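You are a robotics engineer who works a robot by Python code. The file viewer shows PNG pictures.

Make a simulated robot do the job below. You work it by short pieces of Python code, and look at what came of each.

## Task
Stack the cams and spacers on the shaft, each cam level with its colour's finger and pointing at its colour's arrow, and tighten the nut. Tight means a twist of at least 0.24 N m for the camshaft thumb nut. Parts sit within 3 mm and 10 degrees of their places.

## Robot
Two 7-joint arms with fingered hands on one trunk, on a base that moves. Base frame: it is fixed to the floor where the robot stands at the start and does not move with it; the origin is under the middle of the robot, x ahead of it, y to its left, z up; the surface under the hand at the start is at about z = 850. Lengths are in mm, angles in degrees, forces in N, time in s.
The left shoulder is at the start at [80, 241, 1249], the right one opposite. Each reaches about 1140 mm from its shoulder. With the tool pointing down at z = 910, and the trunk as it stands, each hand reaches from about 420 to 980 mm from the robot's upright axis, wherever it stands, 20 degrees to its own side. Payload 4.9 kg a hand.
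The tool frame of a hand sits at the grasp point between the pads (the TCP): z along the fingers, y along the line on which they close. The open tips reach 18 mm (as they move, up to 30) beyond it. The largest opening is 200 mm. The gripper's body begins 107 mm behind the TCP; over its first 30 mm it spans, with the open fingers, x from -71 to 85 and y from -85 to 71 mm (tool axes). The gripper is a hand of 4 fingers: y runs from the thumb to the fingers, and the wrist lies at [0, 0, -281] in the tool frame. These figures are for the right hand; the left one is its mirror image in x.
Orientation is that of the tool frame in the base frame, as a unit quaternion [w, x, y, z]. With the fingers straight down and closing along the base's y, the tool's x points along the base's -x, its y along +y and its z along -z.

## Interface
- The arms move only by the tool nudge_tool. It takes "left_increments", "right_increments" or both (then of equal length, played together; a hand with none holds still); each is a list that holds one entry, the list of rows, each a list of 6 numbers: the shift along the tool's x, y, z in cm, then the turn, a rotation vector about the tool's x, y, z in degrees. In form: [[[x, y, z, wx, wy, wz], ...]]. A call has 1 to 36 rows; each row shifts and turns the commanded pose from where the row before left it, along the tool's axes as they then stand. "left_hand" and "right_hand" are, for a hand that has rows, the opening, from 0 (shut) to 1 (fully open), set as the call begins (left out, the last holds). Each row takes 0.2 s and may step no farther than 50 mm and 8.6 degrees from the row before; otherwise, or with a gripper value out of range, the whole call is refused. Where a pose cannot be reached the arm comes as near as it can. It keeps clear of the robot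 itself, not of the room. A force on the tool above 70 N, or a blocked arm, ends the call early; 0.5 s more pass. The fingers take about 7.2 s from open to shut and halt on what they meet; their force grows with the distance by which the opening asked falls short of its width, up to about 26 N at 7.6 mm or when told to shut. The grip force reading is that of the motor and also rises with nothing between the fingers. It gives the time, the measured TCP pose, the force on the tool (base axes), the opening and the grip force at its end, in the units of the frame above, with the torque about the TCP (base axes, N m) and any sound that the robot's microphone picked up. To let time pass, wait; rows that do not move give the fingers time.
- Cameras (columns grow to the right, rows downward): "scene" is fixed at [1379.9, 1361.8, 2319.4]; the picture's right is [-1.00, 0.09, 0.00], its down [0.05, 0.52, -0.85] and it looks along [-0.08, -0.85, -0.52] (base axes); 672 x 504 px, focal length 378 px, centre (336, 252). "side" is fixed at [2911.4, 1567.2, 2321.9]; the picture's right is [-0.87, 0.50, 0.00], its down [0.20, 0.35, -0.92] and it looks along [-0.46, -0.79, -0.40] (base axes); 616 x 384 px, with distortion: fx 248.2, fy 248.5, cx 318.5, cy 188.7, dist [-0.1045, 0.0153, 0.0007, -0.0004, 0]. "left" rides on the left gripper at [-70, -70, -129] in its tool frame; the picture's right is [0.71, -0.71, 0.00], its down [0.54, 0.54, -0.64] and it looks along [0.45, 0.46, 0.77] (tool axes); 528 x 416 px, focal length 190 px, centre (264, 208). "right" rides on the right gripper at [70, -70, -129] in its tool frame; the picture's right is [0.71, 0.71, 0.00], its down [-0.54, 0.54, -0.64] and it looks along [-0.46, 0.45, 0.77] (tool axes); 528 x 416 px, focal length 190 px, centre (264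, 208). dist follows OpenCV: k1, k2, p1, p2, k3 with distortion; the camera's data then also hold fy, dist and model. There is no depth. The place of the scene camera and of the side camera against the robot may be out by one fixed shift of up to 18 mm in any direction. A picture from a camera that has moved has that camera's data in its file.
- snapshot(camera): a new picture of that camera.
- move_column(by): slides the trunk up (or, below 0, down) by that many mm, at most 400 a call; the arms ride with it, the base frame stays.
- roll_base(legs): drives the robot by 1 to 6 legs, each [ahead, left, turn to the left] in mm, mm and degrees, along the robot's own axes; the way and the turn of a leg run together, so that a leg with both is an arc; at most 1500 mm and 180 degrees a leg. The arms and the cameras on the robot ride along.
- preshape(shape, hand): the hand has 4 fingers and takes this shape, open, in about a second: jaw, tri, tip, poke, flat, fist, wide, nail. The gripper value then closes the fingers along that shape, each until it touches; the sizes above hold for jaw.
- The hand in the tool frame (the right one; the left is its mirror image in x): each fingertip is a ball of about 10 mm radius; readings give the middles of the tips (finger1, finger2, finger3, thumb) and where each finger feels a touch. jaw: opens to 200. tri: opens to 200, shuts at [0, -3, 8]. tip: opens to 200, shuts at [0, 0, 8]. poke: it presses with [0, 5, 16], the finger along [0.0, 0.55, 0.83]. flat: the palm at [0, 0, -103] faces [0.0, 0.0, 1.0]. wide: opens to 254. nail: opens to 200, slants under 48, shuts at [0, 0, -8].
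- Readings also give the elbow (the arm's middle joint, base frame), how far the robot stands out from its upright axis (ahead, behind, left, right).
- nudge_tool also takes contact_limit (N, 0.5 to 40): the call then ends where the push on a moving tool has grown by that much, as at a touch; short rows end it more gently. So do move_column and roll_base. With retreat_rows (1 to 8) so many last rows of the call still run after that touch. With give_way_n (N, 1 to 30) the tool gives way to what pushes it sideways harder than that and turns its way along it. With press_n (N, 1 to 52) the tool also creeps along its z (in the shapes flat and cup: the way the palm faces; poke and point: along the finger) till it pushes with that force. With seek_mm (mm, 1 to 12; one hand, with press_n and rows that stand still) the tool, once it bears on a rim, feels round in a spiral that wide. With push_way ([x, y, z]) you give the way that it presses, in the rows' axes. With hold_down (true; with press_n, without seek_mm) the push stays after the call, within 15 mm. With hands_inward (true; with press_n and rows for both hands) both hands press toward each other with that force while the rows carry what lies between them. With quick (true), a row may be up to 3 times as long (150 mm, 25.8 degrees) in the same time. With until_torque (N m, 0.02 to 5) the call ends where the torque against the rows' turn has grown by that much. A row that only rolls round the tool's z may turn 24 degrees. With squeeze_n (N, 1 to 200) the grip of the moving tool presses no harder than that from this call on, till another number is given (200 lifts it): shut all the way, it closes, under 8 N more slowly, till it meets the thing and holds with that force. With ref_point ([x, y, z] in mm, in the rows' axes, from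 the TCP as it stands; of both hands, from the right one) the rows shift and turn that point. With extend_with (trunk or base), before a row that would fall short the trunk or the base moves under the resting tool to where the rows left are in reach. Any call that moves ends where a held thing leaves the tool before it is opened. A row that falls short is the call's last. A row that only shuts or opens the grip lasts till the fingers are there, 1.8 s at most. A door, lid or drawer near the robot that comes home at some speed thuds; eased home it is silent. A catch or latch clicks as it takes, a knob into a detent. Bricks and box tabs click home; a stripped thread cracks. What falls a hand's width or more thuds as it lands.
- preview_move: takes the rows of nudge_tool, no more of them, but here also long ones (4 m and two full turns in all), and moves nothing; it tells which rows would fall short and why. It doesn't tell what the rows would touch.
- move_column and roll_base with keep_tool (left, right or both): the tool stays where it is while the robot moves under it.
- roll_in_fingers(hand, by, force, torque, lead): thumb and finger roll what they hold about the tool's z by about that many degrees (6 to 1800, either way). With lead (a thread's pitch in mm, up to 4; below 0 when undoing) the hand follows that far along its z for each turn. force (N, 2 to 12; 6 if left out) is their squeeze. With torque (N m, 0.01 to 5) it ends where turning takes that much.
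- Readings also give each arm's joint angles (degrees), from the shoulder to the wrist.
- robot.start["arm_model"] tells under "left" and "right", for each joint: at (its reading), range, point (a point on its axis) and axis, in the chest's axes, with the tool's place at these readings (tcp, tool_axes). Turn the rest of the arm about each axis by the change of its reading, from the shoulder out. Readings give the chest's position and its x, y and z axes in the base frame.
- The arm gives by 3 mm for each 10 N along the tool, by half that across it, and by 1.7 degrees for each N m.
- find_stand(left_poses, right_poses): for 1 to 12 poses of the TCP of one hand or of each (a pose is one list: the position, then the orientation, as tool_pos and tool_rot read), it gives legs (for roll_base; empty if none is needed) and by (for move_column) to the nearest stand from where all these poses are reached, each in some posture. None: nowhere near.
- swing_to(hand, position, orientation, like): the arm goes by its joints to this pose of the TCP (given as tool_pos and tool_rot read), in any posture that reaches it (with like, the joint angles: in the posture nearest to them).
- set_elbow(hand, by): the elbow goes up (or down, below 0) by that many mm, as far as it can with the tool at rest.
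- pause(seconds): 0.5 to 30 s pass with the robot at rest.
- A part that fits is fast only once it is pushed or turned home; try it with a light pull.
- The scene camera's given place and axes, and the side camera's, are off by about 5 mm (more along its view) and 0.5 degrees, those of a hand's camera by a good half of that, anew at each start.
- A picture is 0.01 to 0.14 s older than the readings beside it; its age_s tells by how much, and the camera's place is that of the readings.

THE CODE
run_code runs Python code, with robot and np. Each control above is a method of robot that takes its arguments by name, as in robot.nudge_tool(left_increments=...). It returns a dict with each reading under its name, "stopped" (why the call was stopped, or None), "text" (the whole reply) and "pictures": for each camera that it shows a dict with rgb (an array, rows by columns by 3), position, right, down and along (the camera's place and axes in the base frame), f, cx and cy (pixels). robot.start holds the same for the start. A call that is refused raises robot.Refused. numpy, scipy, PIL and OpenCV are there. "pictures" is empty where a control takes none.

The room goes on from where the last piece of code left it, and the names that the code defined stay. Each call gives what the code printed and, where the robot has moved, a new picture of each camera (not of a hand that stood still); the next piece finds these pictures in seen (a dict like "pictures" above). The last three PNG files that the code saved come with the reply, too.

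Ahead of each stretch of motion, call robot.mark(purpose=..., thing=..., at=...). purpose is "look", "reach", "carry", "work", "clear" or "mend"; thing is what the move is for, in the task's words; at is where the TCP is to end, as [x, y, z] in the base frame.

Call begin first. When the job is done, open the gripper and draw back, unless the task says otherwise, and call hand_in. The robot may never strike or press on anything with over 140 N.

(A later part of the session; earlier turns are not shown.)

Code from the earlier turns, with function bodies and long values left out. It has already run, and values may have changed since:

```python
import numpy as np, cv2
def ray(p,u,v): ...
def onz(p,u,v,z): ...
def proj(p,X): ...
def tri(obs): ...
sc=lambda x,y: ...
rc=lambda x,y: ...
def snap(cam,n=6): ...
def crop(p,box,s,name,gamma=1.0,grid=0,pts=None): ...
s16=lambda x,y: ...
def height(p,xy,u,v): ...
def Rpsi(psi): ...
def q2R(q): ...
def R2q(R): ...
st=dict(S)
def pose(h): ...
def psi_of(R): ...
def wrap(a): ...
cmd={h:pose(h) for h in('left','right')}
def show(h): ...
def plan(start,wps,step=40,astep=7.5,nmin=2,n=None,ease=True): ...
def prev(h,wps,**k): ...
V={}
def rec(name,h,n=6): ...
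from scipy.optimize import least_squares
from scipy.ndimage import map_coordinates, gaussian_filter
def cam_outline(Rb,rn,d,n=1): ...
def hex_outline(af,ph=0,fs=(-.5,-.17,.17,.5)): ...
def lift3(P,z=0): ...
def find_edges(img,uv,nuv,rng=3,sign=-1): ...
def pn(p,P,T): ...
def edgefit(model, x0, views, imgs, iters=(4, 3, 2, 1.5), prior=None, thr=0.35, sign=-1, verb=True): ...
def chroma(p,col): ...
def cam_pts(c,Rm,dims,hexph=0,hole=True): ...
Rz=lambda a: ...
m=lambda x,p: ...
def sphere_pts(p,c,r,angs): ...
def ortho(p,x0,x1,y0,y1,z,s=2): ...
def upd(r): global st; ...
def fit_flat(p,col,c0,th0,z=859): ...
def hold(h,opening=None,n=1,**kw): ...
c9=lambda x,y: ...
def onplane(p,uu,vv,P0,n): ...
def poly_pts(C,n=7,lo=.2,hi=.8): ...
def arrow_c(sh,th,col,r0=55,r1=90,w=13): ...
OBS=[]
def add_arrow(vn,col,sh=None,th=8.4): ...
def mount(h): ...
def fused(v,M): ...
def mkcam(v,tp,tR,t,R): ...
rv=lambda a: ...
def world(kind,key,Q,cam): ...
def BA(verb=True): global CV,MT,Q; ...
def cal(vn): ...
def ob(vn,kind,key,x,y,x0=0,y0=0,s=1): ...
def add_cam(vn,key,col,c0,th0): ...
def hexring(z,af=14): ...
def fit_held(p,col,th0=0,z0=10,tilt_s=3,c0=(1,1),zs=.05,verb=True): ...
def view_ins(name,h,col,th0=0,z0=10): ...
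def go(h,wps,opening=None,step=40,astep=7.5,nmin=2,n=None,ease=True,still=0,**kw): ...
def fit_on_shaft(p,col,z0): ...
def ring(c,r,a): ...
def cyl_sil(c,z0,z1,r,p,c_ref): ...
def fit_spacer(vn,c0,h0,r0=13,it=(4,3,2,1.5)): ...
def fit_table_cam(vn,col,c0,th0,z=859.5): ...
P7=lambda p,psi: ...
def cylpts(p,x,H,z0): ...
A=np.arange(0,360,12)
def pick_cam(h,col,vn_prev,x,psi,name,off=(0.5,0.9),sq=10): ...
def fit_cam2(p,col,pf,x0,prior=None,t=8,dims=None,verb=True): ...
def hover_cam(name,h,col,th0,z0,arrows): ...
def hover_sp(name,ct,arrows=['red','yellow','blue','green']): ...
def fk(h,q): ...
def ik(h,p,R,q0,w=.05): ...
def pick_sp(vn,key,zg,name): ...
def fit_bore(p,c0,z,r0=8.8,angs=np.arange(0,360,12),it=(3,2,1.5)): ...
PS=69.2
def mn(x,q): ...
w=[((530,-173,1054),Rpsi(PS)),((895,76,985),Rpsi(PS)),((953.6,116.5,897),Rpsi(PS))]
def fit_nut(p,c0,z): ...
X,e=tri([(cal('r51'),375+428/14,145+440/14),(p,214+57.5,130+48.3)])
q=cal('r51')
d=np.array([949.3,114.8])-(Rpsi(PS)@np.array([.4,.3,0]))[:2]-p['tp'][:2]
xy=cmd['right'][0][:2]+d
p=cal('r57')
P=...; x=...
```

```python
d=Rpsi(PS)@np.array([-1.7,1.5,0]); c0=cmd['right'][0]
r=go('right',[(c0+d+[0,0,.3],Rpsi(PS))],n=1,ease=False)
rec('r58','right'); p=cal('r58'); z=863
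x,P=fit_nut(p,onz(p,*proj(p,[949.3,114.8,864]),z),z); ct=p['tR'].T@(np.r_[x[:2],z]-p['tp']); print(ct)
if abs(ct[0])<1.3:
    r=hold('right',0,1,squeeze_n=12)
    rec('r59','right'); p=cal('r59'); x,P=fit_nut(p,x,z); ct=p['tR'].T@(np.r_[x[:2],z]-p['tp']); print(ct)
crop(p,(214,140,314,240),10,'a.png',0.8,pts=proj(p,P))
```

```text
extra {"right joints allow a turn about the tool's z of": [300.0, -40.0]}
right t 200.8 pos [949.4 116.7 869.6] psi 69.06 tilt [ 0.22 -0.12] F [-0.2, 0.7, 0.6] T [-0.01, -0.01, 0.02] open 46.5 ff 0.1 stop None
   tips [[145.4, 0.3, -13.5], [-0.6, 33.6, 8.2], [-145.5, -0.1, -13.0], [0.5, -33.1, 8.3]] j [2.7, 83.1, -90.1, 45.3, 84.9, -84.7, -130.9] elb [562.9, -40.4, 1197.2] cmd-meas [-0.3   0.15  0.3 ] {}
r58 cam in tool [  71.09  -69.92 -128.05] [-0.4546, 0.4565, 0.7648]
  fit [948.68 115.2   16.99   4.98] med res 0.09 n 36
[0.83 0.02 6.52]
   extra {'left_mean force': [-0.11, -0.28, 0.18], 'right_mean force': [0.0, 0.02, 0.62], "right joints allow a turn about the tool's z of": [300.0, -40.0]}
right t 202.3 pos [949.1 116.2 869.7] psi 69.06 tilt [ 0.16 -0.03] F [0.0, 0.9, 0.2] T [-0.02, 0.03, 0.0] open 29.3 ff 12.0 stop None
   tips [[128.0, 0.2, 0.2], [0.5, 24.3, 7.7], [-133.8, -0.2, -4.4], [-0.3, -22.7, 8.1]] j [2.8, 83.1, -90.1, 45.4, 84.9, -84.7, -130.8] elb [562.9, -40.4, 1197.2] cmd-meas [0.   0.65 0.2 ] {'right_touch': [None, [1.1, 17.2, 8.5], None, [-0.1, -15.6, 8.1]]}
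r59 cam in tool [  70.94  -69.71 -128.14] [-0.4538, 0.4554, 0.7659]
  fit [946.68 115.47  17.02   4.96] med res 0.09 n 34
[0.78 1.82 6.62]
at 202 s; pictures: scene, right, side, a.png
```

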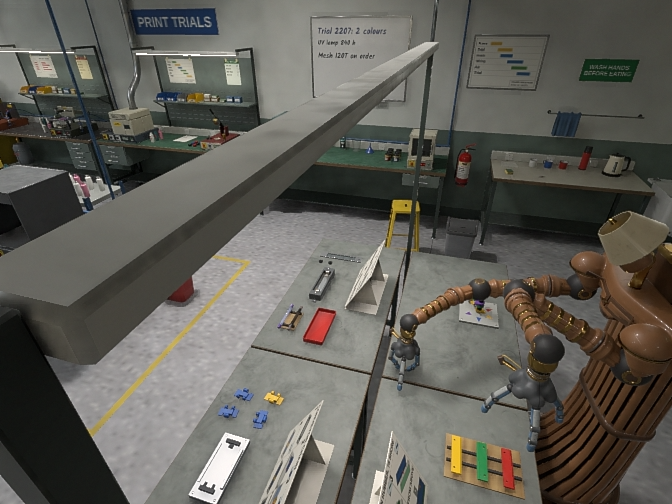

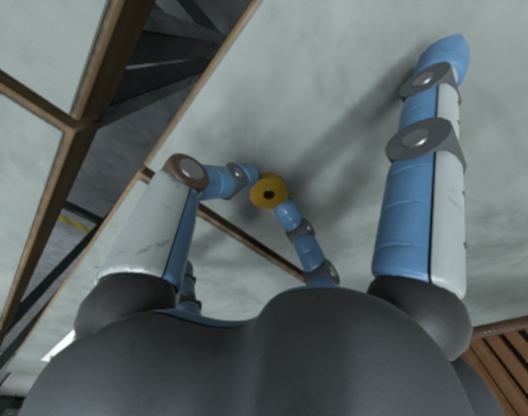

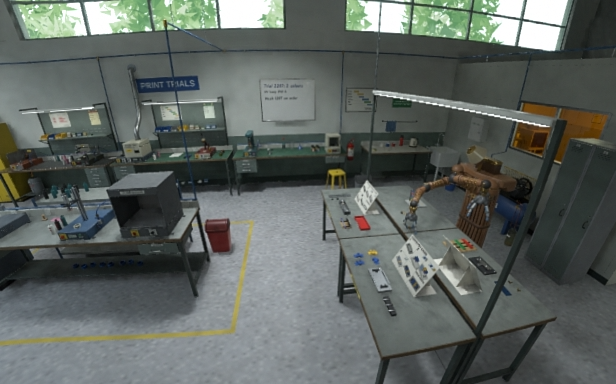

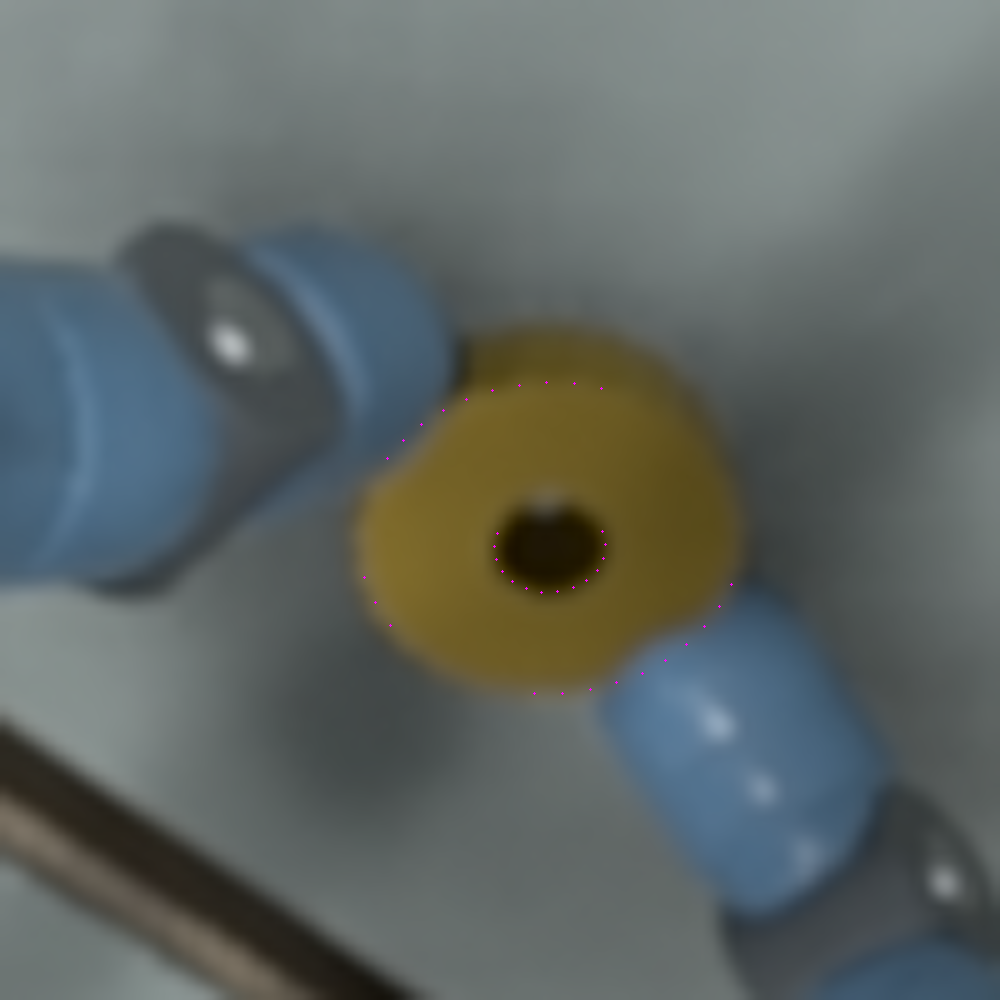

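```python
robot.mark(purpose='carry',thing='thumb nut',at=[421,-248,1033])
c0=cmd['right'][0]; t=np.array([421.2,-247.7])
r=go('right',[(c0+[0,0,45],Rpsi(PS)),((840,42,1010),Rpsi(PS)),((520,-180,1060),Rpsi(PS)),((*t,1043),Rpsi(PS))],step=38)
rec('r60','right')
for c in ['red','purple']: add_arrow('r60',c,Q['fix'][:3]); add_arrow('r54',c,Q['fix'][:3])
ob('r54','shaft',1,506,665,184,90,6)
BA(False); print(Q['fix'],Q['shz'],Q['m_right'])
p=cal('r60'); c=p['tp']+p['tR']@ct; x,P=fit_nut(p,c,c[2]); c=np.r_[x[:2],c[2]]; print('in tool',p['tR'].T@(c-p['tp']),'to go',Q['fix'][:2]-c[:2],p['tp'])
xb,Pb=fit_on_shaft(cal('r54'),'blue',1005)
crop(p,(214,130,314,230),10,'a.png',0.8,pts=proj(p,np.r_[P,Pb]))
```

```text
extra {"right joints allow a turn about the tool's z of": [310.0, -40.0]}
right t 207.6 pos [ 421.5 -247.5 1039. ] psi 69.06 tilt [0.25 0.04] F [-0.2, 0.0, -0.2] T [0.03, -0.01, -0.03] open 28.9 ff 11.8 stop None
   tips [[115.7, 0.9, 6.2], [0.5, 24.3, 7.7], [-115.7, -0.1, 7.5], [-0.3, -22.7, 8.1]] j [92.4, 90.1, -78.4, 132.5, 97.8, -98.2, -133.0] elb [34.1, -385.5, 1258.0] cmd-meas [-0.3 -0.2  4. ] {'right_touch': [None, [1.7, 16.4, 7.9], None, [-0.4, -16.2, 7.9]]}
r60 cam in tool [  70.82  -69.89 -128.68] [-0.4548, 0.4576, 0.7641]
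r60 red [-2.11 -0.94 -0.41 -1.07 -0.82 -0.7 ]
r54 red [-2.39  0.26 -0.85  0.05 -0.88  0.69]
r60 purple [-5.71 -1.8  -6.34 -1.67 -6.25 -1.45]
r54 purple [-5.92 -0.26 -6.41 -0.36 -6.25 -0.5 ]
rms 0.8275980146823277 [(('r9', 'arrow', ('green', 0)), [-2.7, 0.9]), (('r8', 'post', (1, -1, 1)), [-0.9, -3.0]), (('r1', 'post', (1, -1, 1)), [2.5, -2.3]), (('r1', 'post', (0, -1, 1)), [3.1, -0.5]), (('r2', 'tip', 3), [1.6, 3.6]), (('r14', 'fing', (3, 1)), [-0.6, -3.7]), (('r36', 'arrow', ('green', 0)), [-2.7, -1.6]), (('r53', 'fing', (4, 1)), [3.2, 0.8]), (('r53', 'fing', (4, -1)), [4.3, -1.1]), (('r37', 'arrow', ('green', 0)), [-2.9, -1.5])]
[ 419.24 -248.48  864.67    8.62] [ 872.31 1017.04] [-0.89 -1.9  -3.26  0.18 -0.02 -0.06]
  fit [ 419.17 -248.11   16.67    5.04] med res 0.11 n 31
in tool [0.93 1.75 6.62] to go [ 0.07 -0.37] [ 421.11 -247.87 1039.42]
  fit [1005.6    68.76    0.21    0.13   -0.07] med res 0.08 n 68
at 208 s; pictures: scene, right, side, a.png
```

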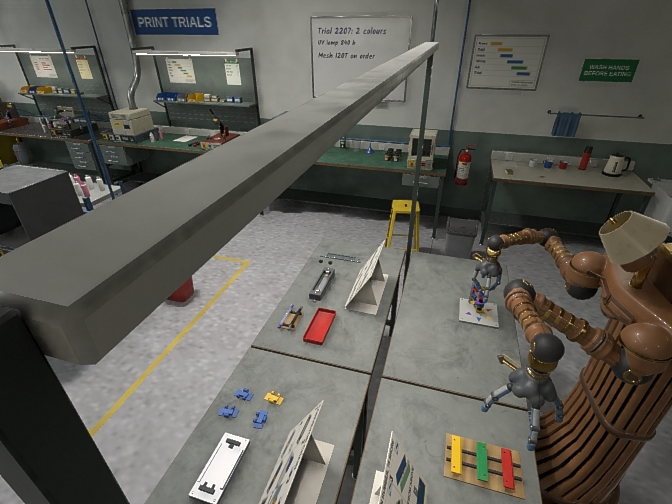

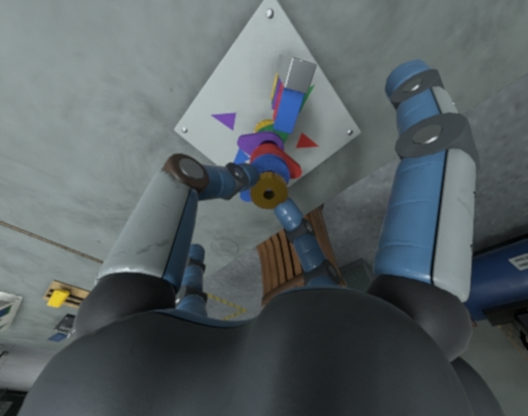

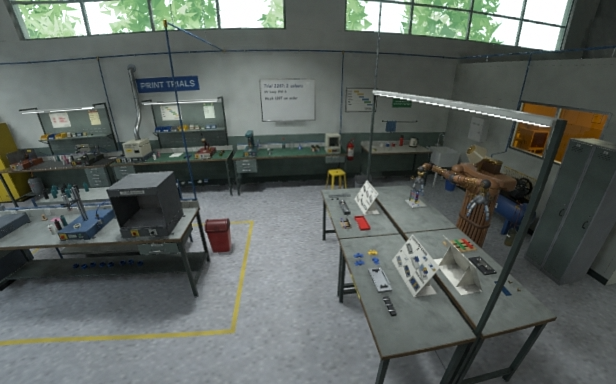

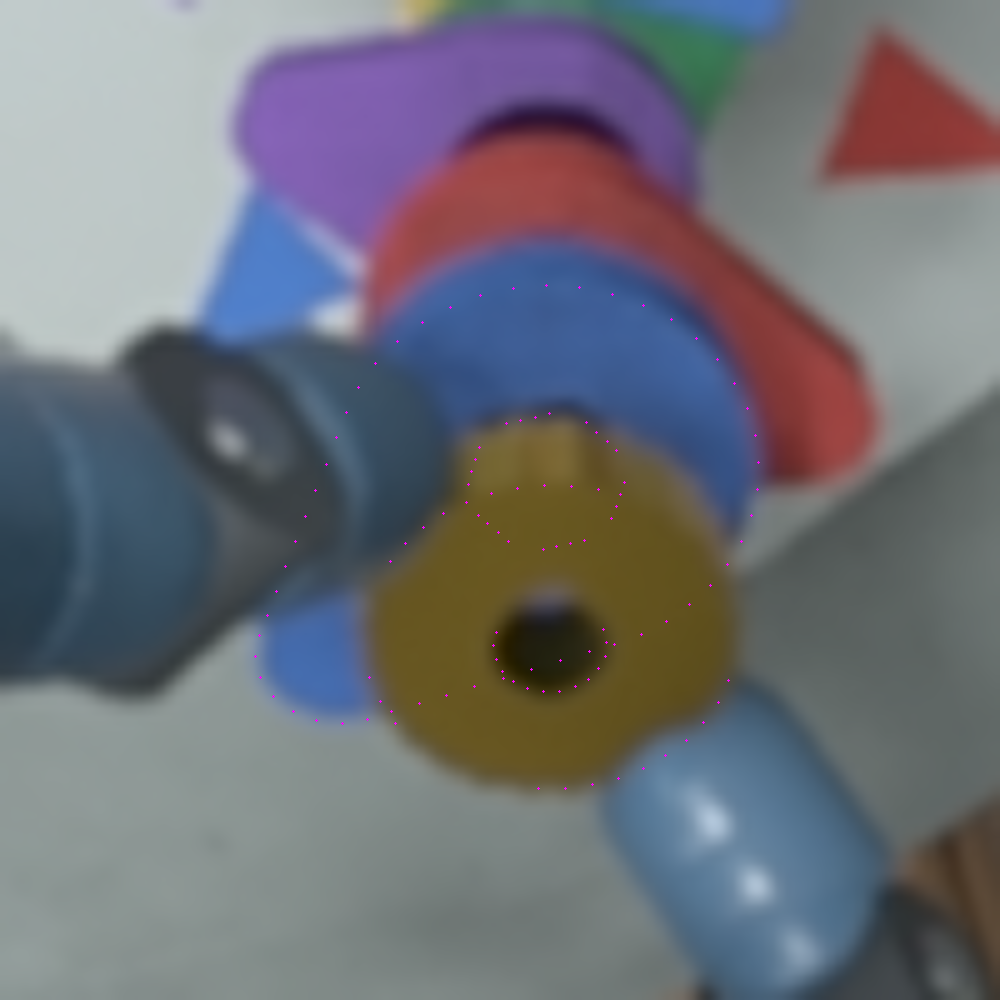

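```python
xy=cmd['right'][0][:2]+[0,-0.3]
r=go('right',[((*xy,1026),Rpsi(PS))],n=14,ease=False,contact_limit=3)
def view_nut(name,zt=None,fn='a.png'):
    rec(name,'right'); p=cal(name); c=p['tp']+p['tR']@ct
    if zt is not None: c=np.r_[Q['fix'][:2],zt]
    x,P=fit_nut(p,c,c[2]); c=np.r_[x[:2],c[2]]; print('in tool',p['tR'].T@(c-p['tp']),'to go',Q['fix'][:2]-c[:2],p['tp'],'top by axis',height(p,Q['fix'],*proj(p,c))[2])
    crop(p,(214,140,314,240),10,fn,0.7)
view_nut('r61')
```

```text
extra {"right joints allow a turn about the tool's z of": [310.0, -40.0], 'stopped in row 8 (right hand)': "the force on the tool changed by as much as was asked; the commanded pose now lies on the row's line, as far along as the tool got"}
right t 209.7 pos [ 422.1 -248.9 1034.8] psi 69.06 tilt [0.25 0.04] F [-0.1, 1.0, -0.2] T [0.02, 0.02, 0.0] open 29.6 ff 11.8 stop stopped in row 8 (right hand): the force on the tool changed by as much as was asked; the commanded pose now lies on the row's line, as far along as the tool got
   tips [[115.7, 0.9, 6.2], [-0.2, 22.9, 6.2], [-115.7, -0.1, 7.5], [-0.3, -23.9, 7.6]] j [92.4, 89.7, -78.8, 132.5, 97.2, -98.1, -133.1] elb [31.3, -388.2, 1254.5] cmd-meas [-0.9   1.05 -0.02] {'right_touch': [None, [1.2, 16.1, 8.7], None, [-1.0, -17.0, 7.8]]}
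r61 cam in tool [  70.63  -70.67 -128.78] [-0.4554, 0.4559, 0.7647]
  fit [ 420.37 -249.27   16.71    5.11] med res 0.09 n 31
in tool [0.45 1.77 6.62] to go [-1.14  0.78] [ 422.16 -249.49 1035.08] top by axis 1026.7942750635075
at 210 s; pictures: scene, right, side, a.png
```

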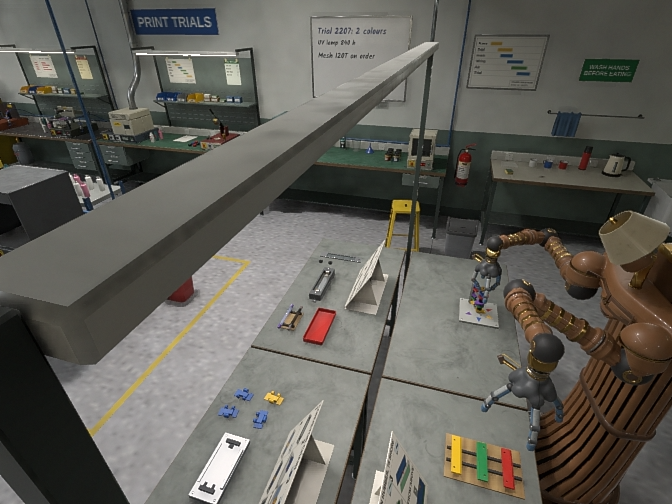

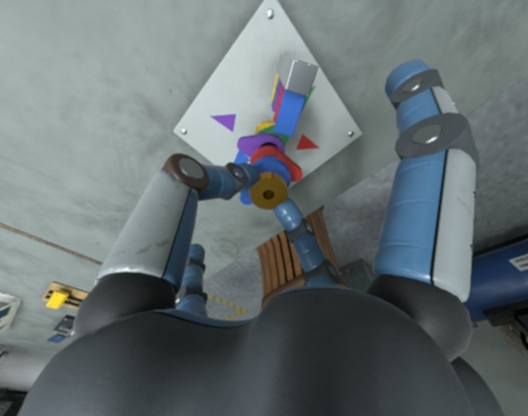

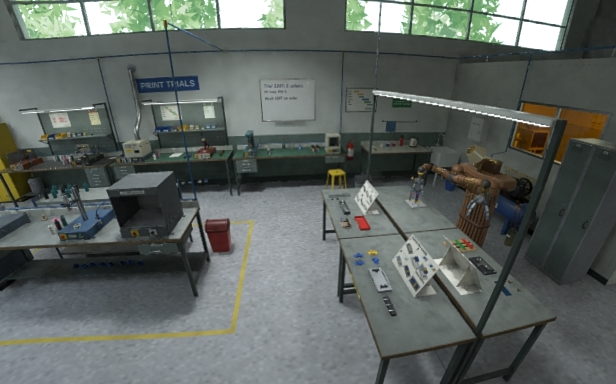

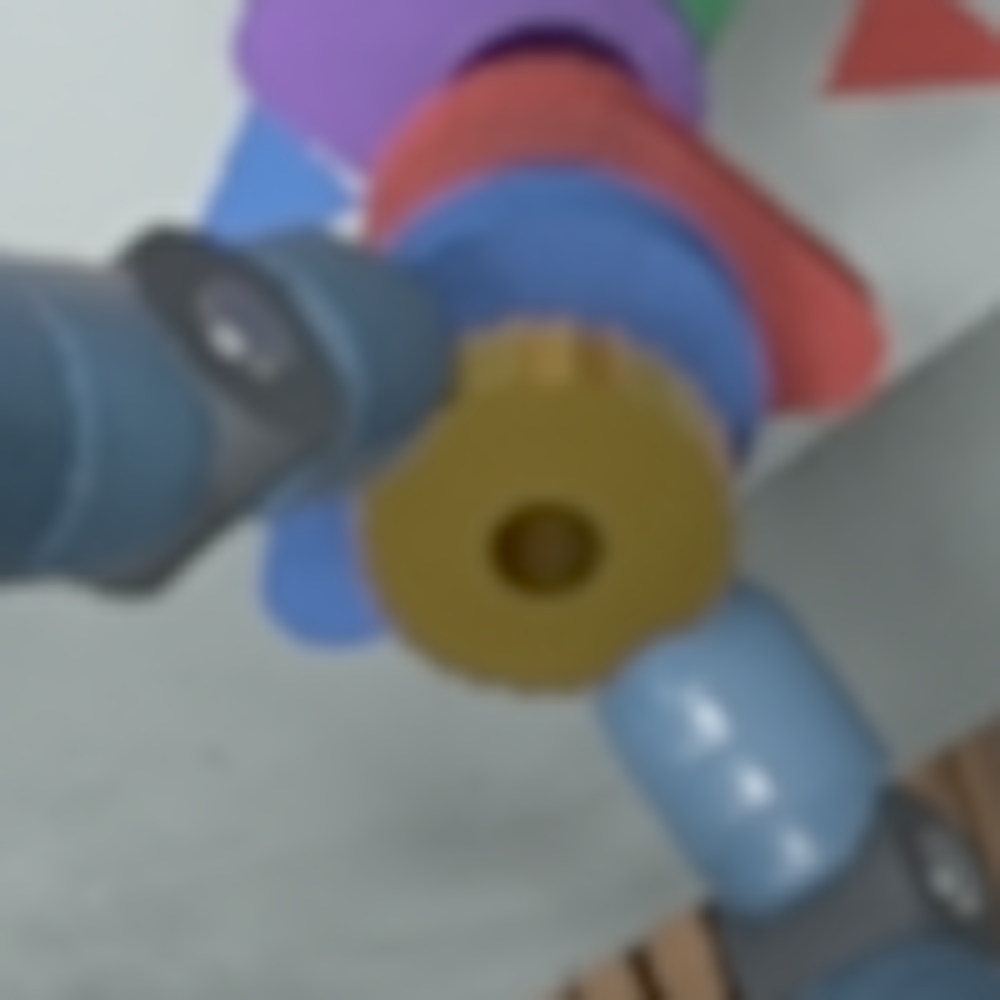

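```python
robot.mark(purpose='work',thing='thumb nut',at=[420,-248,1025])
rows=[[0.]*6]*3+[[0,0,0,0,0,8.],[0,0,0,0,0,12.]]+[[0,0,0,0,0,15.]]*16+[[0,0,0,0,0,12.],[0,0,0,0,0,8.]]+[[0.]*6]*3
r=upd(robot.nudge_tool(right_increments=[rows],press_n=3,ref_point=[0.3,0.9,0],until_torque=0.15)); cmd['right']=pose('right'); show('right')
print(r['text'][-600:])
view_nut('r62')
```

```text
extra {'left_mean force': [0.06, 0.04, -0.07], 'right_mean force': [-5.41, 1.05, 2.0], "right joints allow a turn about the tool's z of": [30.0, -320.0]}
right t 215.2 pos [ 419.8 -247.6 1028.8] psi 148.90 tilt [-0.08  0.14] F [-6.0, 1.4, 2.5] T [0.0, 0.05, 0.05] open 30.6 ff 12.2 stop None
   tips [[115.2, 0.0, 6.4], [-0.4, 25.4, 8.4], [-115.7, -0.1, 7.5], [0.6, -21.9, 6.8]] j [93.6, 97.5, -84.0, 132.9, 99.5, -89.2, 146.2] elb [25.6, -380.4, 1309.6] cmd-meas [0. 0. 0.] {'right_touch': [None, [-0.2, 18.0, 8.7], None, [-0.7, -14.6, 6.7]]}
.2
right_shape: tip
right_fingertips: [[115.2, 0.0, 6.4], [-0.4, 25.4, 8.4], [-115.7, -0.1, 7.5], [0.6, -21.9, 6.8]]
right_touch: [-, [-0.2, 18.0, 8.7], -, [-0.7, -14.6, 6.7]]
right_joint angles: [93.6, 97.5, -84.0, 132.9, 99.5, -89.2, 146.2]
right_elbow: [25.6, -380.4, 1309.6]
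right joints allow a turn about the tool's z of: [30.0, -320.0]
trunk travel left (down, up): [-265.0, 575.0]
robot x, y, heading: [107.4, 305.2, -14.8]
stands out: [638.0, 300.0, 620.0, 772.0]
chest position: [112.2, 303.5, 1247.7]
chest axes: [[0.9675, -0.253, -0.0029], [0.253, 0.9675, 0.0016], [0.0024, -0.0023, 1.0]]
r62 cam in tool [  68.82  -69.1  -127.87] [-0.4572, 0.4548, 0.7643]
  fit [ 416.27 -249.95   16.24    5.1 ] med res 0.09 n 27
in tool [-1.34  3.37  6.63] to go [2.97 1.47] [ 419.18 -247.78 1028.65] top by axis 1026.3847537458275
at 215 s; pictures: scene, right, side, a.png
```

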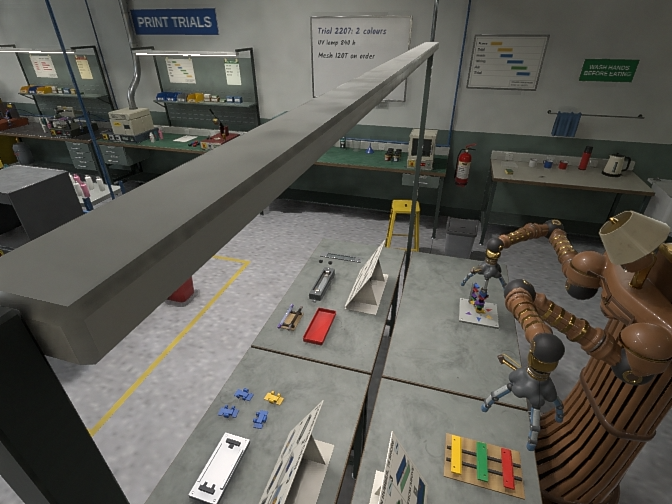

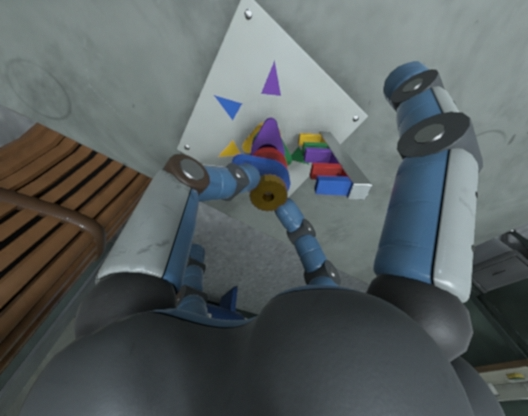

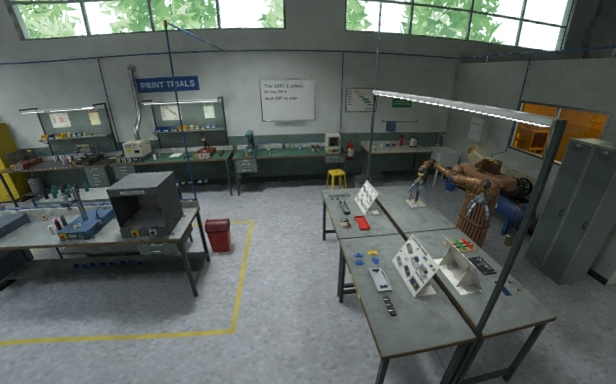

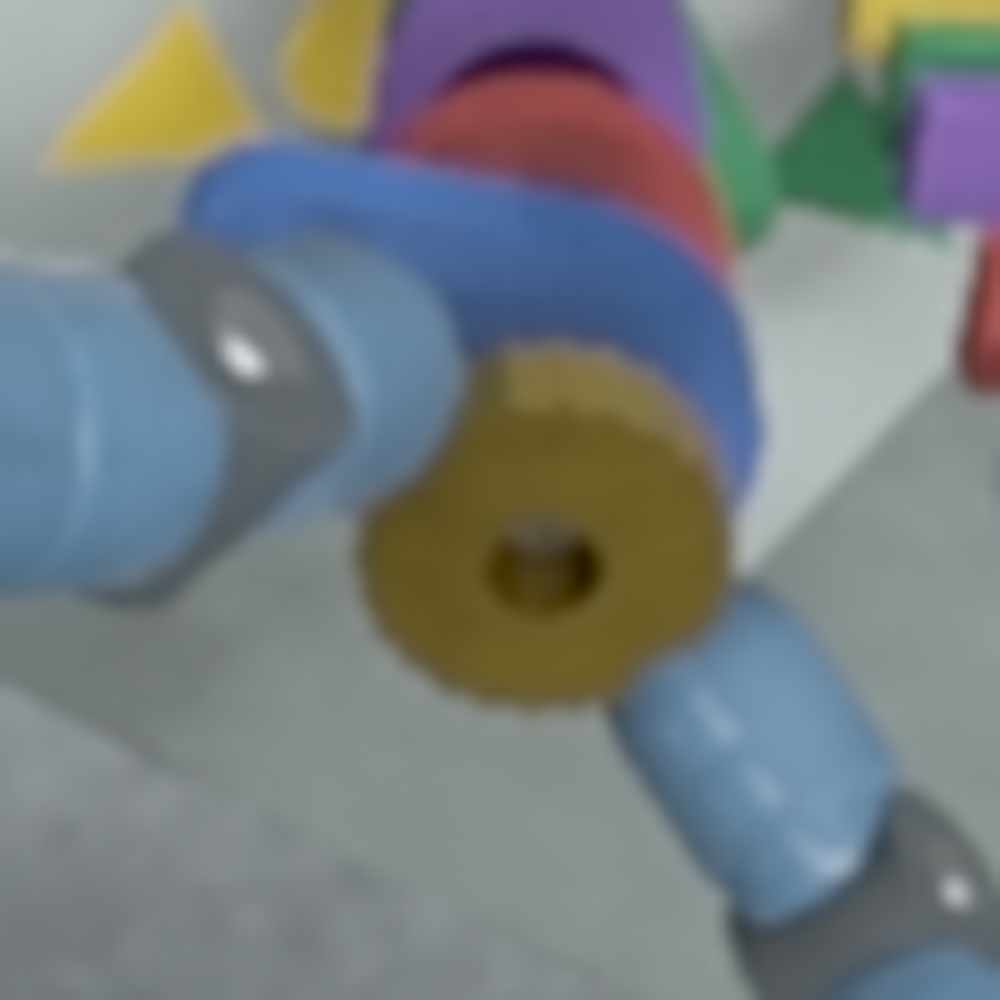

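```python
def nut_h(name,arrows=('purple','blue'),z0=1022,fn='a.png',new=True):
    if new: rec(name,'right',10)
    v=V[name]; p0=cal(name); n0=len(OBS)
    import io,contextlib
    with contextlib.redirect_stdout(io.StringIO()):
        for c in arrows: add_arrow(name,c,Q['fix'][:3])
    obs=OBS[n0:]; del OBS[n0:]
    mk=lambda x:mkcam(v,p0['tp']+x[:3],rv(x[3:])@p0['tR'],*MT['right'])
    s=least_squares(lambda x:np.r_[np.concatenate([(proj(mk(x),world(k,key,Q,None))-uv)/.3 for _,k,key,uv in obs]),x/[.6,.6,.6,.09,.09,.09]],np.zeros(6)); p=mk(s.x)
    best=None
    for z in np.arange(1014,1031,2.):
        P,N,T=ring(np.r_[Q['fix'][:2],z],16.7,np.degrees(np.arctan2(*(p['position'][:2]-Q['fix'][:2])[::-1]))+np.linspace(115,195,12))
        f=lambda W:map_coordinates(chroma(p,'brass'),(proj(p,W)[:,::-1]-.5).T,order=1)
        g=(f(P-N*1.2)-f(P+N*1.2)).mean()
        if best is None or g>best[0]: best=(g,z)
    z=best[1]; a=np.degrees(np.arctan2(*(p['position'][:2]-Q['fix'][:2])[::-1])); side=np.array([-np.sin(np.radians(a)),np.cos(np.radians(a))])
    m=lambda x,q:ring(np.r_[Q['fix'][:2]+side*x[1],x[0]],x[2],a+np.r_[np.linspace(95,200,16),np.linspace(255,268,3)])
    x=edgefit(m,[z,0,16.7],[p],[chroma(p,'brass')],iters=(3,2,1.5)); print(name,'nut top %.2f'%x[0],'tcp',p['tp'])
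    crop(p,(214,135,314,235),10,fn,0.7,pts=proj(p,np.r_[m(x,p)[0],Pb[:52]]))
    return x[0]
nut_h('r62',new=False,fn='b.png')
c0,R=cmd['right']
r=go('right',[(c0+[-1.9,-0.3,0.3],R)],n=2,ease=False,still=2)
r=upd(robot.roll_in_fingers(hand='right',by=720,force=6,torque=0.08,lead=1.25)); cmd['right']=pose('right'); show('right'); print(r['text'][-500:])
nut_h('r63')
```

```text
fit [1025.36   -0.36   16.23] med res 0.08 n 19
r62 nut top 1025.36 tcp [ 419.41 -247.19 1028.72]
   extra {'left_mean force': [-0.1, 0.17, -0.32], 'right_mean force': [-2.29, 2.08, 2.68], "right joints allow a turn about the tool's z of": [30.0, -320.0]}
right t 216.1 pos [ 418.3 -247.1 1027.9] psi 148.90 tilt [0.03 0.11] F [-1.6, 2.3, 2.1] T [0.03, -0.01, -0.03] open 30.6 ff 12.5 stop None
   tips [[115.2, 0.0, 6.4], [-0.2, 24.2, 6.3], [-115.7, -0.1, 7.5], [-0.1, -23.1, 7.0]] j [93.9, 97.4, -84.0, 133.0, 99.4, -89.2, 146.0] elb [25.3, -383.6, 1308.6] cmd-meas [-0.4 -0.8  1.2] {'right_touch': [None, [0.2, 17.8, 6.4], None, [-0.1, -16.1, 7.2]]}
   extra {'left_mean force': [0.04, 0.17, 0.12], 'right_mean force': [0.89, 0.37, 0.16], 'fingers rolled': 720.0, 'strokes': 5}
right t 259.1 pos [ 418.3 -247.  1024.9] psi 148.06 tilt [0.06 0.22] F [0.3, -1.4, 0.3] T [-0.02, -0.02, 0.03] open 38.7 ff 0.2 stop None
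   tips [[138.8, -0.8, -6.8], [1.4, 29.5, 7.5], [-135.9, -0.5, -5.2], [0.0, -30.4, 9.1]] j [88.6, 73.1, -70.6, 133.1, 90.3, -115.2, 148.8] elb [64.5, -375.1, 1130.4] cmd-meas [0. 0. 0.] {}
 tip
right_fingertips: [[138.8, -0.8, -6.8], [1.4, 29.5, 7.5], [-135.9, -0.5, -5.2], [0.0, -30.4, 9.1]]
right_joint angles: [88.6, 73.1, -70.6, 133.1, 90.3, -115.2, 148.8]
right_elbow: [64.5, -375.1, 1130.4]
trunk travel left (down, up): [-265.0, 575.0]
robot x, y, heading: [107.4, 305.2, -14.7]
stands out: [638.0, 300.0, 620.0, 763.0]
chest position: [112.3, 302.1, 1247.0]
chest axes: [[0.9675, -0.2529, -0.0036], [0.2529, 0.9675, 0.0016], [0.0031, -0.0024, 1.0]]
fingers rolled: 720.0
strokes: 5
r63 cam in tool [  69.85  -68.75 -128.31] [-0.4535, 0.4546, 0.7667]
  fit [1023.05    0.32   15.76] med res 0.09 n 19
r63 nut top 1023.05 tcp [ 418.7  -246.93 1024.94]
at 259 s; pictures: scene, right, side, b.png, a.png
```

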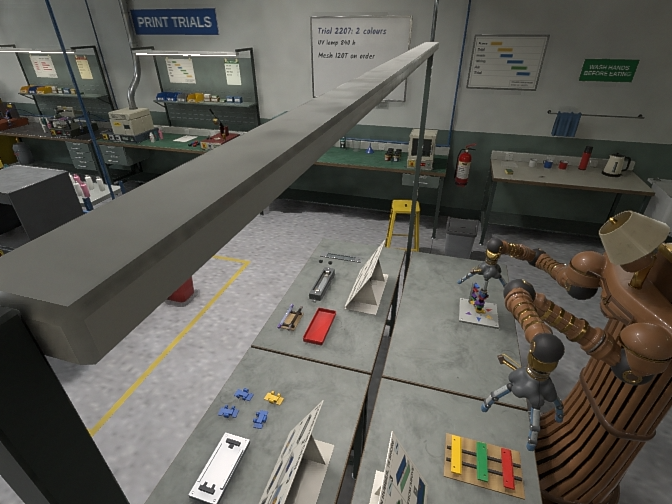

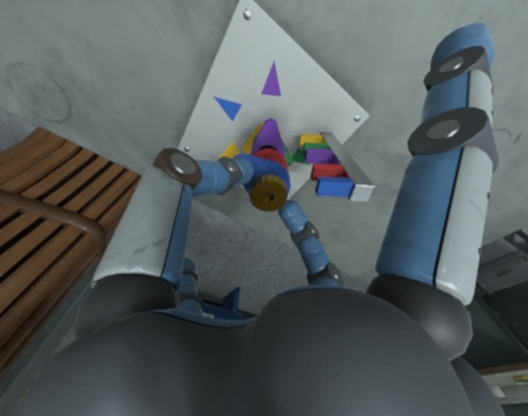

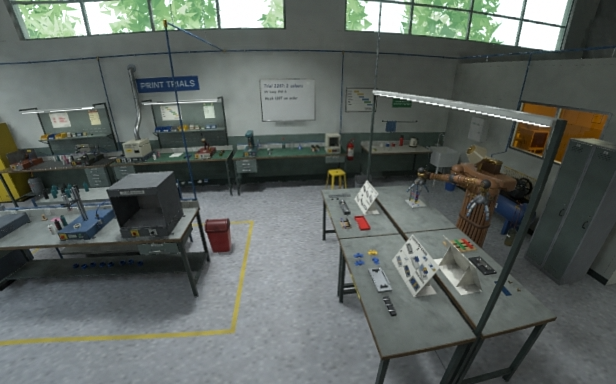

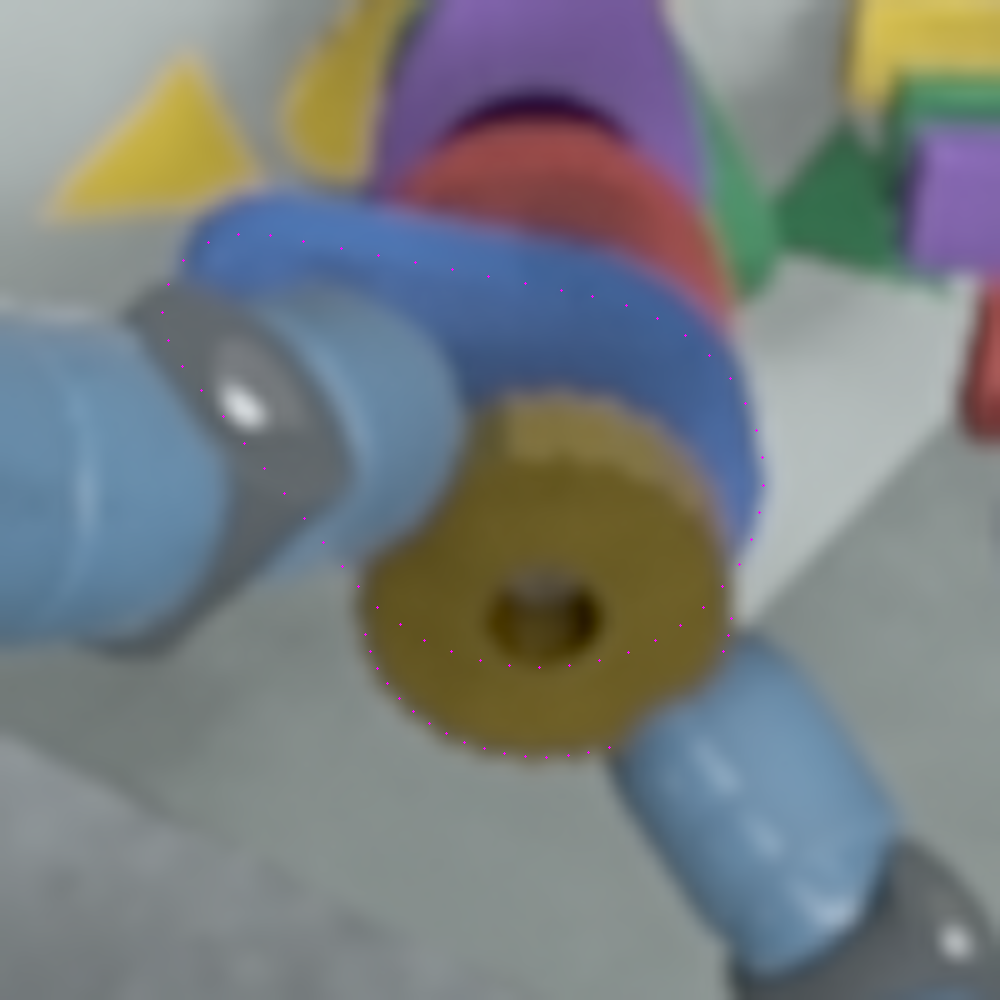

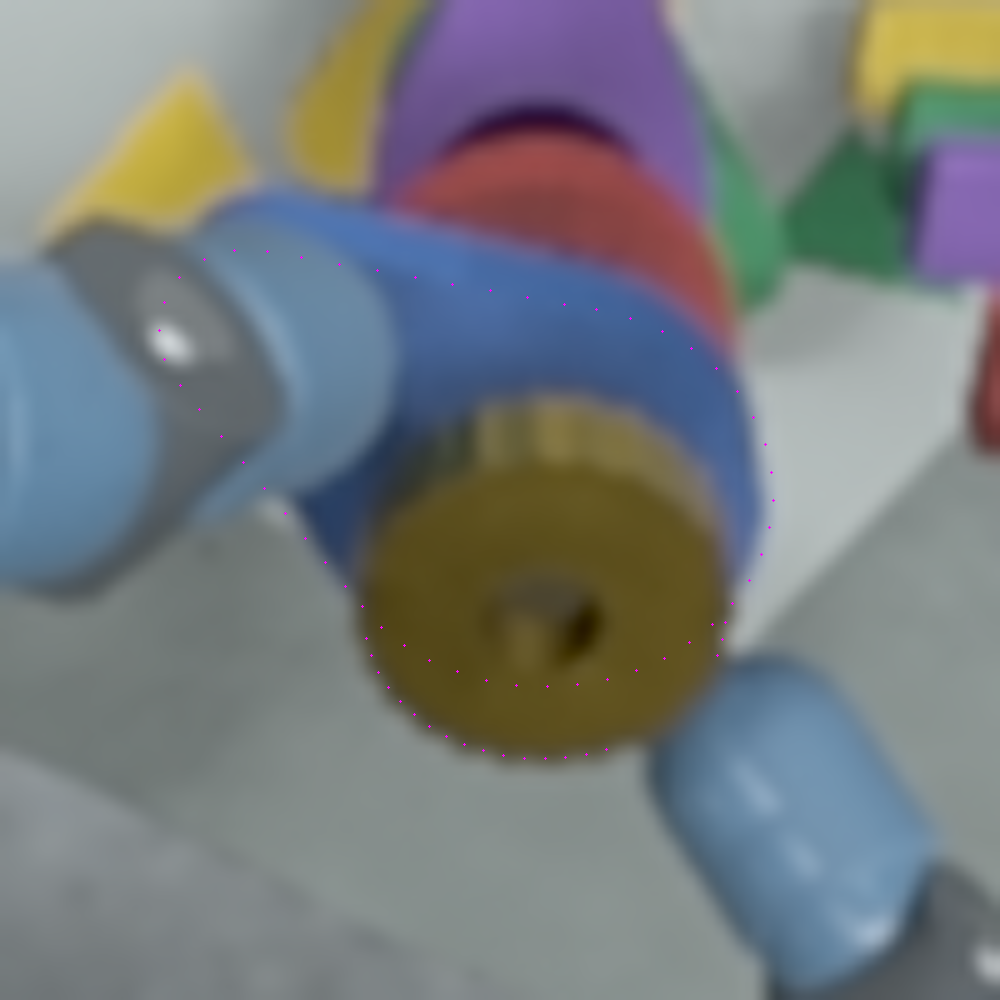

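```python
REF=[0.3,0.3,0]
def turn(deg,dz=0,per=22,opening=None,still=0,**kw):
    n=max(1,int(np.ceil(abs(deg)/per+(1 if abs(deg)>60 else 0)))); w=np.ones(n)
    if abs(deg)>60: w[0]=w[-1]=.5
    w/=w.sum(); rows=[[0,0,float(dz*a/10),0,0,float(deg*a)] for a in w]+[[0.]*6]*still
    a={} if opening is None else {'right_hand':opening/200}
    r=upd(robot.nudge_tool(right_increments=[rows],ref_point=REF,**a,**kw)); cmd['right']=pose('right'); show('right'); return r
r=turn(-290,dz=-2.2)
r=hold('right',0,1,squeeze_n=8)
r=turn(290,dz=1.1,per=18,until_torque=0.08,still=2)
nut_h('r64')
```

```text
extra {"right joints allow a turn about the tool's z of": [310.0, -30.0]}
right t 262.6 pos [ 419.6 -247.4 1028.3] psi 78.39 tilt [ 0.23 -0.11] F [-0.2, 0.5, -0.3] T [-0.01, 0.03, 0.0] open 41.3 ff 0.1 stop None
   tips [[146.8, -0.3, -12.3], [1.4, 29.5, 7.5], [-145.1, -0.1, -13.3], [0.2, -30.2, 8.1]] j [90.9, 81.1, -75.2, 133.1, 93.2, -106.6, -141.4] elb [43.4, -382.7, 1188.3] cmd-meas [0. 0. 0.] {}
   extra {'left_mean force': [0.06, -0.2, -0.22], 'right_mean force': [-0.43, 0.26, 0.13], "right joints allow a turn about the tool's z of": [310.0, -30.0]}
right t 263.9 pos [ 419.2 -247.6 1028.1] psi 77.98 tilt [0.34 0.13] F [-1.9, 0.3, 0.8] T [0.02, 0.02, 0.04] open 30.0 ff 8.1 stop None
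   tips [[133.4, -0.2, -2.3], [0.8, 23.5, 8.0], [-133.7, -0.1, -3.6], [-0.2, -25.6, 8.1]] j [91.0, 81.0, -75.2, 133.2, 93.2, -106.6, -141.2] elb [44.6, -387.7, 1184.7] cmd-meas [0.4 0.2 0.2] {'right_touch': [None, [0.5, 17.0, 8.0], None, [1.2, -16.7, 8.0]]}
   extra {'left_mean force': [-0.08, -0.1, -0.07], 'right_mean force': [-2.18, -2.91, 1.15], "right joints allow a turn about the tool's z of": [30.0, -320.0]}
right t 268.1 pos [ 418.5 -248.  1025.3] psi 147.37 tilt [0.14 0.08] F [-2.7, -3.1, 0.7] T [-0.07, 0.02, 0.06] open 30.2 ff 8.3 stop None
   tips [[115.4, 0.0, 5.6], [0.8, 23.5, 8.0], [-116.1, 0.3, 6.5], [0.2, -23.7, 7.8]] j [94.4, 103.4, -87.3, 133.2, 101.4, -82.6, 146.3] elb [22.2, -373.6, 1353.1] cmd-meas [0. 0. 0.] {'right_touch': [None, [2.1, 17.3, 8.4], None, [-0.5, -17.2, 7.4]]}
r64 cam in tool [  68.91  -70.45 -130.13] [-0.453, 0.457, 0.7655]
  fit [1021.63    0.01   16.01] med res 0.08 n 19
r64 nut top 1021.63 tcp [ 418.49 -247.49 1026.3 ]
at 268 s; pictures: scene, right, side, a.png
```

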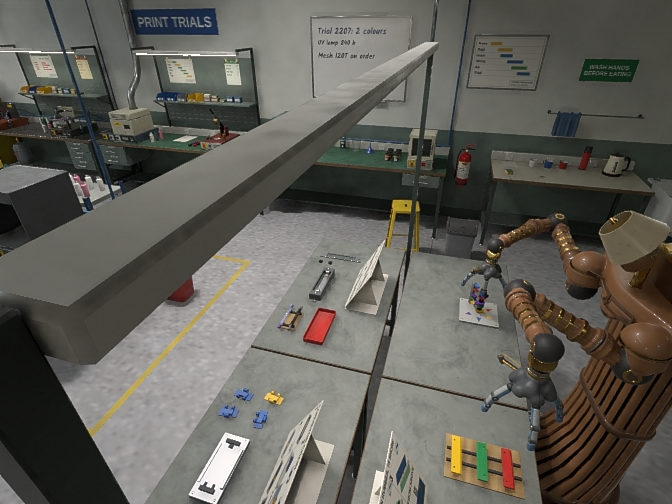

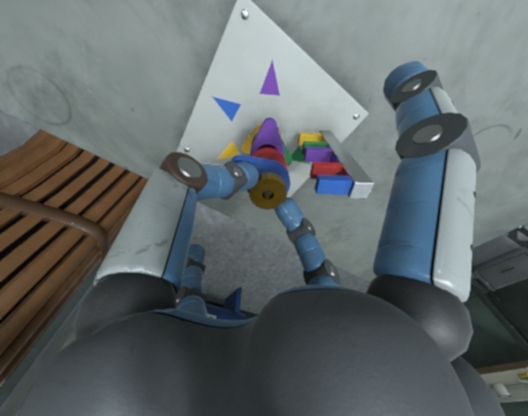

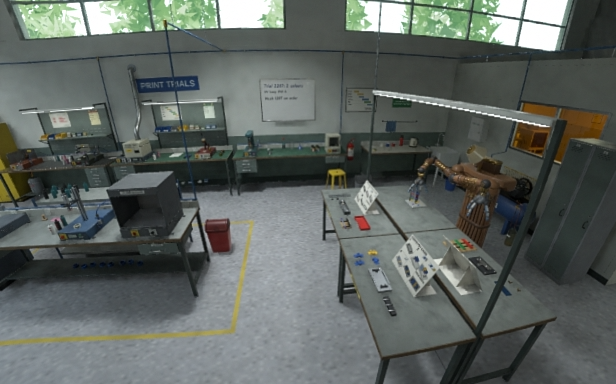

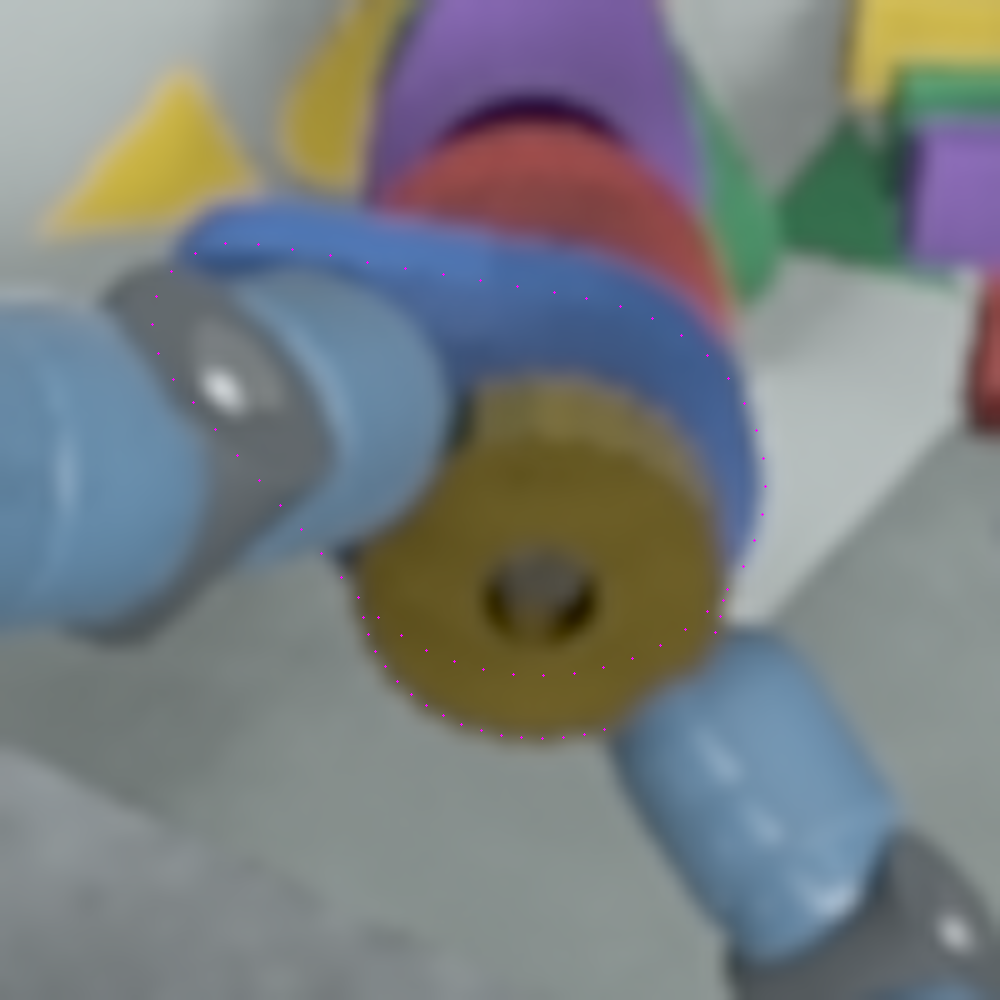

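```python
def turn(deg,dz=0,per=22,opening=None,still=0,dxy=(0,0),**kw):
    n=max(1,int(np.ceil(abs(deg)/per+(1 if abs(deg)>60 else 0)))); w=np.ones(n)
    if abs(deg)>60: w[0]=w[-1]=.5
    w/=w.sum(); rows=[[0,0,float(dz*a/10),0,0,float(deg*a)] for a in w]+[[0.]*6]*still
    if any(dxy):
        s=pose('right')[1].T@np.r_[dxy,0]/10; rows=[[float(s[0]),float(s[1]),0,0,0,float(np.sign(deg)*4)]]+rows; rows[n][5]-=float(np.sign(deg)*4)
    a={} if opening is None else {'right_hand':opening/200}
    r=upd(robot.nudge_tool(right_increments=[rows],ref_point=REF,**a,**kw)); cmd['right']=pose('right'); show('right'); return r
for i in range(2):
    r=hold('right',40,1)
    r=turn(-290,dz=-0.9,dxy=(-.5,-.4) if i==0 else (0,0))
    r=hold('right',0,1,squeeze_n=8)
    r=turn(290,dz=0.9,per=18,until_torque=0.08,still=2)
    zt=nut_h('r%d'%(65+i))
    if r['stopped'] or st['right_torque'][2]>0.11: break
```

```text
extra {'left_mean force': [-0.06, 0.11, -0.04], 'right_mean force': [-0.37, -0.16, 0.21], "right joints allow a turn about the tool's z of": [30.0, -320.0]}
right t 270.4 pos [ 418.2 -248.4 1025.3] psi 147.23 tilt [-0.08  0.14] F [0.0, 0.5, 0.1] T [0.0, 0.02, -0.01] open 40.4 ff 0.1 stop None
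   tips [[141.9, -0.2, -10.3], [0.6, 29.2, 8.1], [-144.4, -0.5, -10.8], [-0.2, -28.9, 7.6]] j [94.4, 103.4, -87.3, 133.1, 101.5, -82.7, 146.3] elb [22.2, -373.6, 1353.1] cmd-meas [0.3 0.4 0. ] {}
   extra {"right joints allow a turn about the tool's z of": [320.0, -30.0]}
right t 274.1 pos [ 419.7 -246.2 1027.4] psi 78.07 tilt [-0.04  0.41] F [-0.1, -1.0, -0.7] T [-0.01, -0.03, 0.01] open 40.6 ff 0.2 stop None
   tips [[146.5, 0.1, -14.1], [0.6, 29.2, 8.1], [-146.3, -1.2, -13.1], [-0.2, -28.9, 7.6]] j [92.2, 86.6, -78.3, 133.0, 95.5, -100.6, -141.8] elb [32.8, -387.6, 1231.8] cmd-meas [0. 0. 0.] {}
   extra {'left_mean force': [-0.1, -0.3, -0.01], 'right_mean force': [0.32, -0.21, 0.18], "right joints allow a turn about the tool's z of": [320.0, -30.0]}
right t 275.6 pos [ 419.8 -246.5 1027. ] psi 77.75 tilt [0.2 0.3] F [0.4, -0.1, -0.3] T [-0.01, -0.01, 0.0] open 31.2 ff 7.7 stop None
   tips [[131.5, 0.1, -1.1], [0.6, 23.9, 7.8], [-130.5, 0.5, -2.3], [-0.6, -24.3, 7.8]] j [92.3, 86.6, -78.3, 133.0, 95.5, -100.5, -141.5] elb [31.6, -384.6, 1230.5] cmd-meas [-0.1  0.3  0.4] {'right_touch': [None, [1.1, 15.6, 7.1], None, [0.3, -15.9, 7.7]]}
   extra {'left_mean force': [-0.07, -0.51, -0.26], 'right_mean force': [-0.18, 1.76, -0.26], "right joints allow a turn about the tool's z of": [30.0, -320.0], 'stopped in row 20 (right hand)': 'the torque grew by the amount asked; the commanded pose is now the measured one'}
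right t 280.1 pos [ 417.3 -247.6 1026.6] psi 148.20 tilt [0.39 0.13] F [0.0, 0.7, 0.1] T [0.06, -0.02, 0.12] open 30.7 ff 8.2 stop stopped in row 20 (right hand): the torque grew by the amount asked; the commanded pose is now the measured one
   tips [[116.2, -0.3, 5.9], [1.2, 23.9, 6.5], [-115.8, 0.1, 5.6], [-0.6, -24.3, 7.8]] j [94.6, 102.6, -86.9, 133.2, 101.1, -83.2, 145.6] elb [20.1, -375.3, 1346.5] cmd-meas [0. 0. 0.] {'right_touch': [None, [1.0, 15.9, 6.7], None, [1.0, -16.6, 7.8]]}
r65 cam in tool [  71.06  -69.44 -128.09] [-0.4555, 0.4536, 0.766]
  fit [1021.25    0.01   15.83] med res 0.06 n 19
r65 nut top 1021.25 tcp [ 418.34 -248.03 1026.43]
at 280 s; pictures: scene, side, a.png
```

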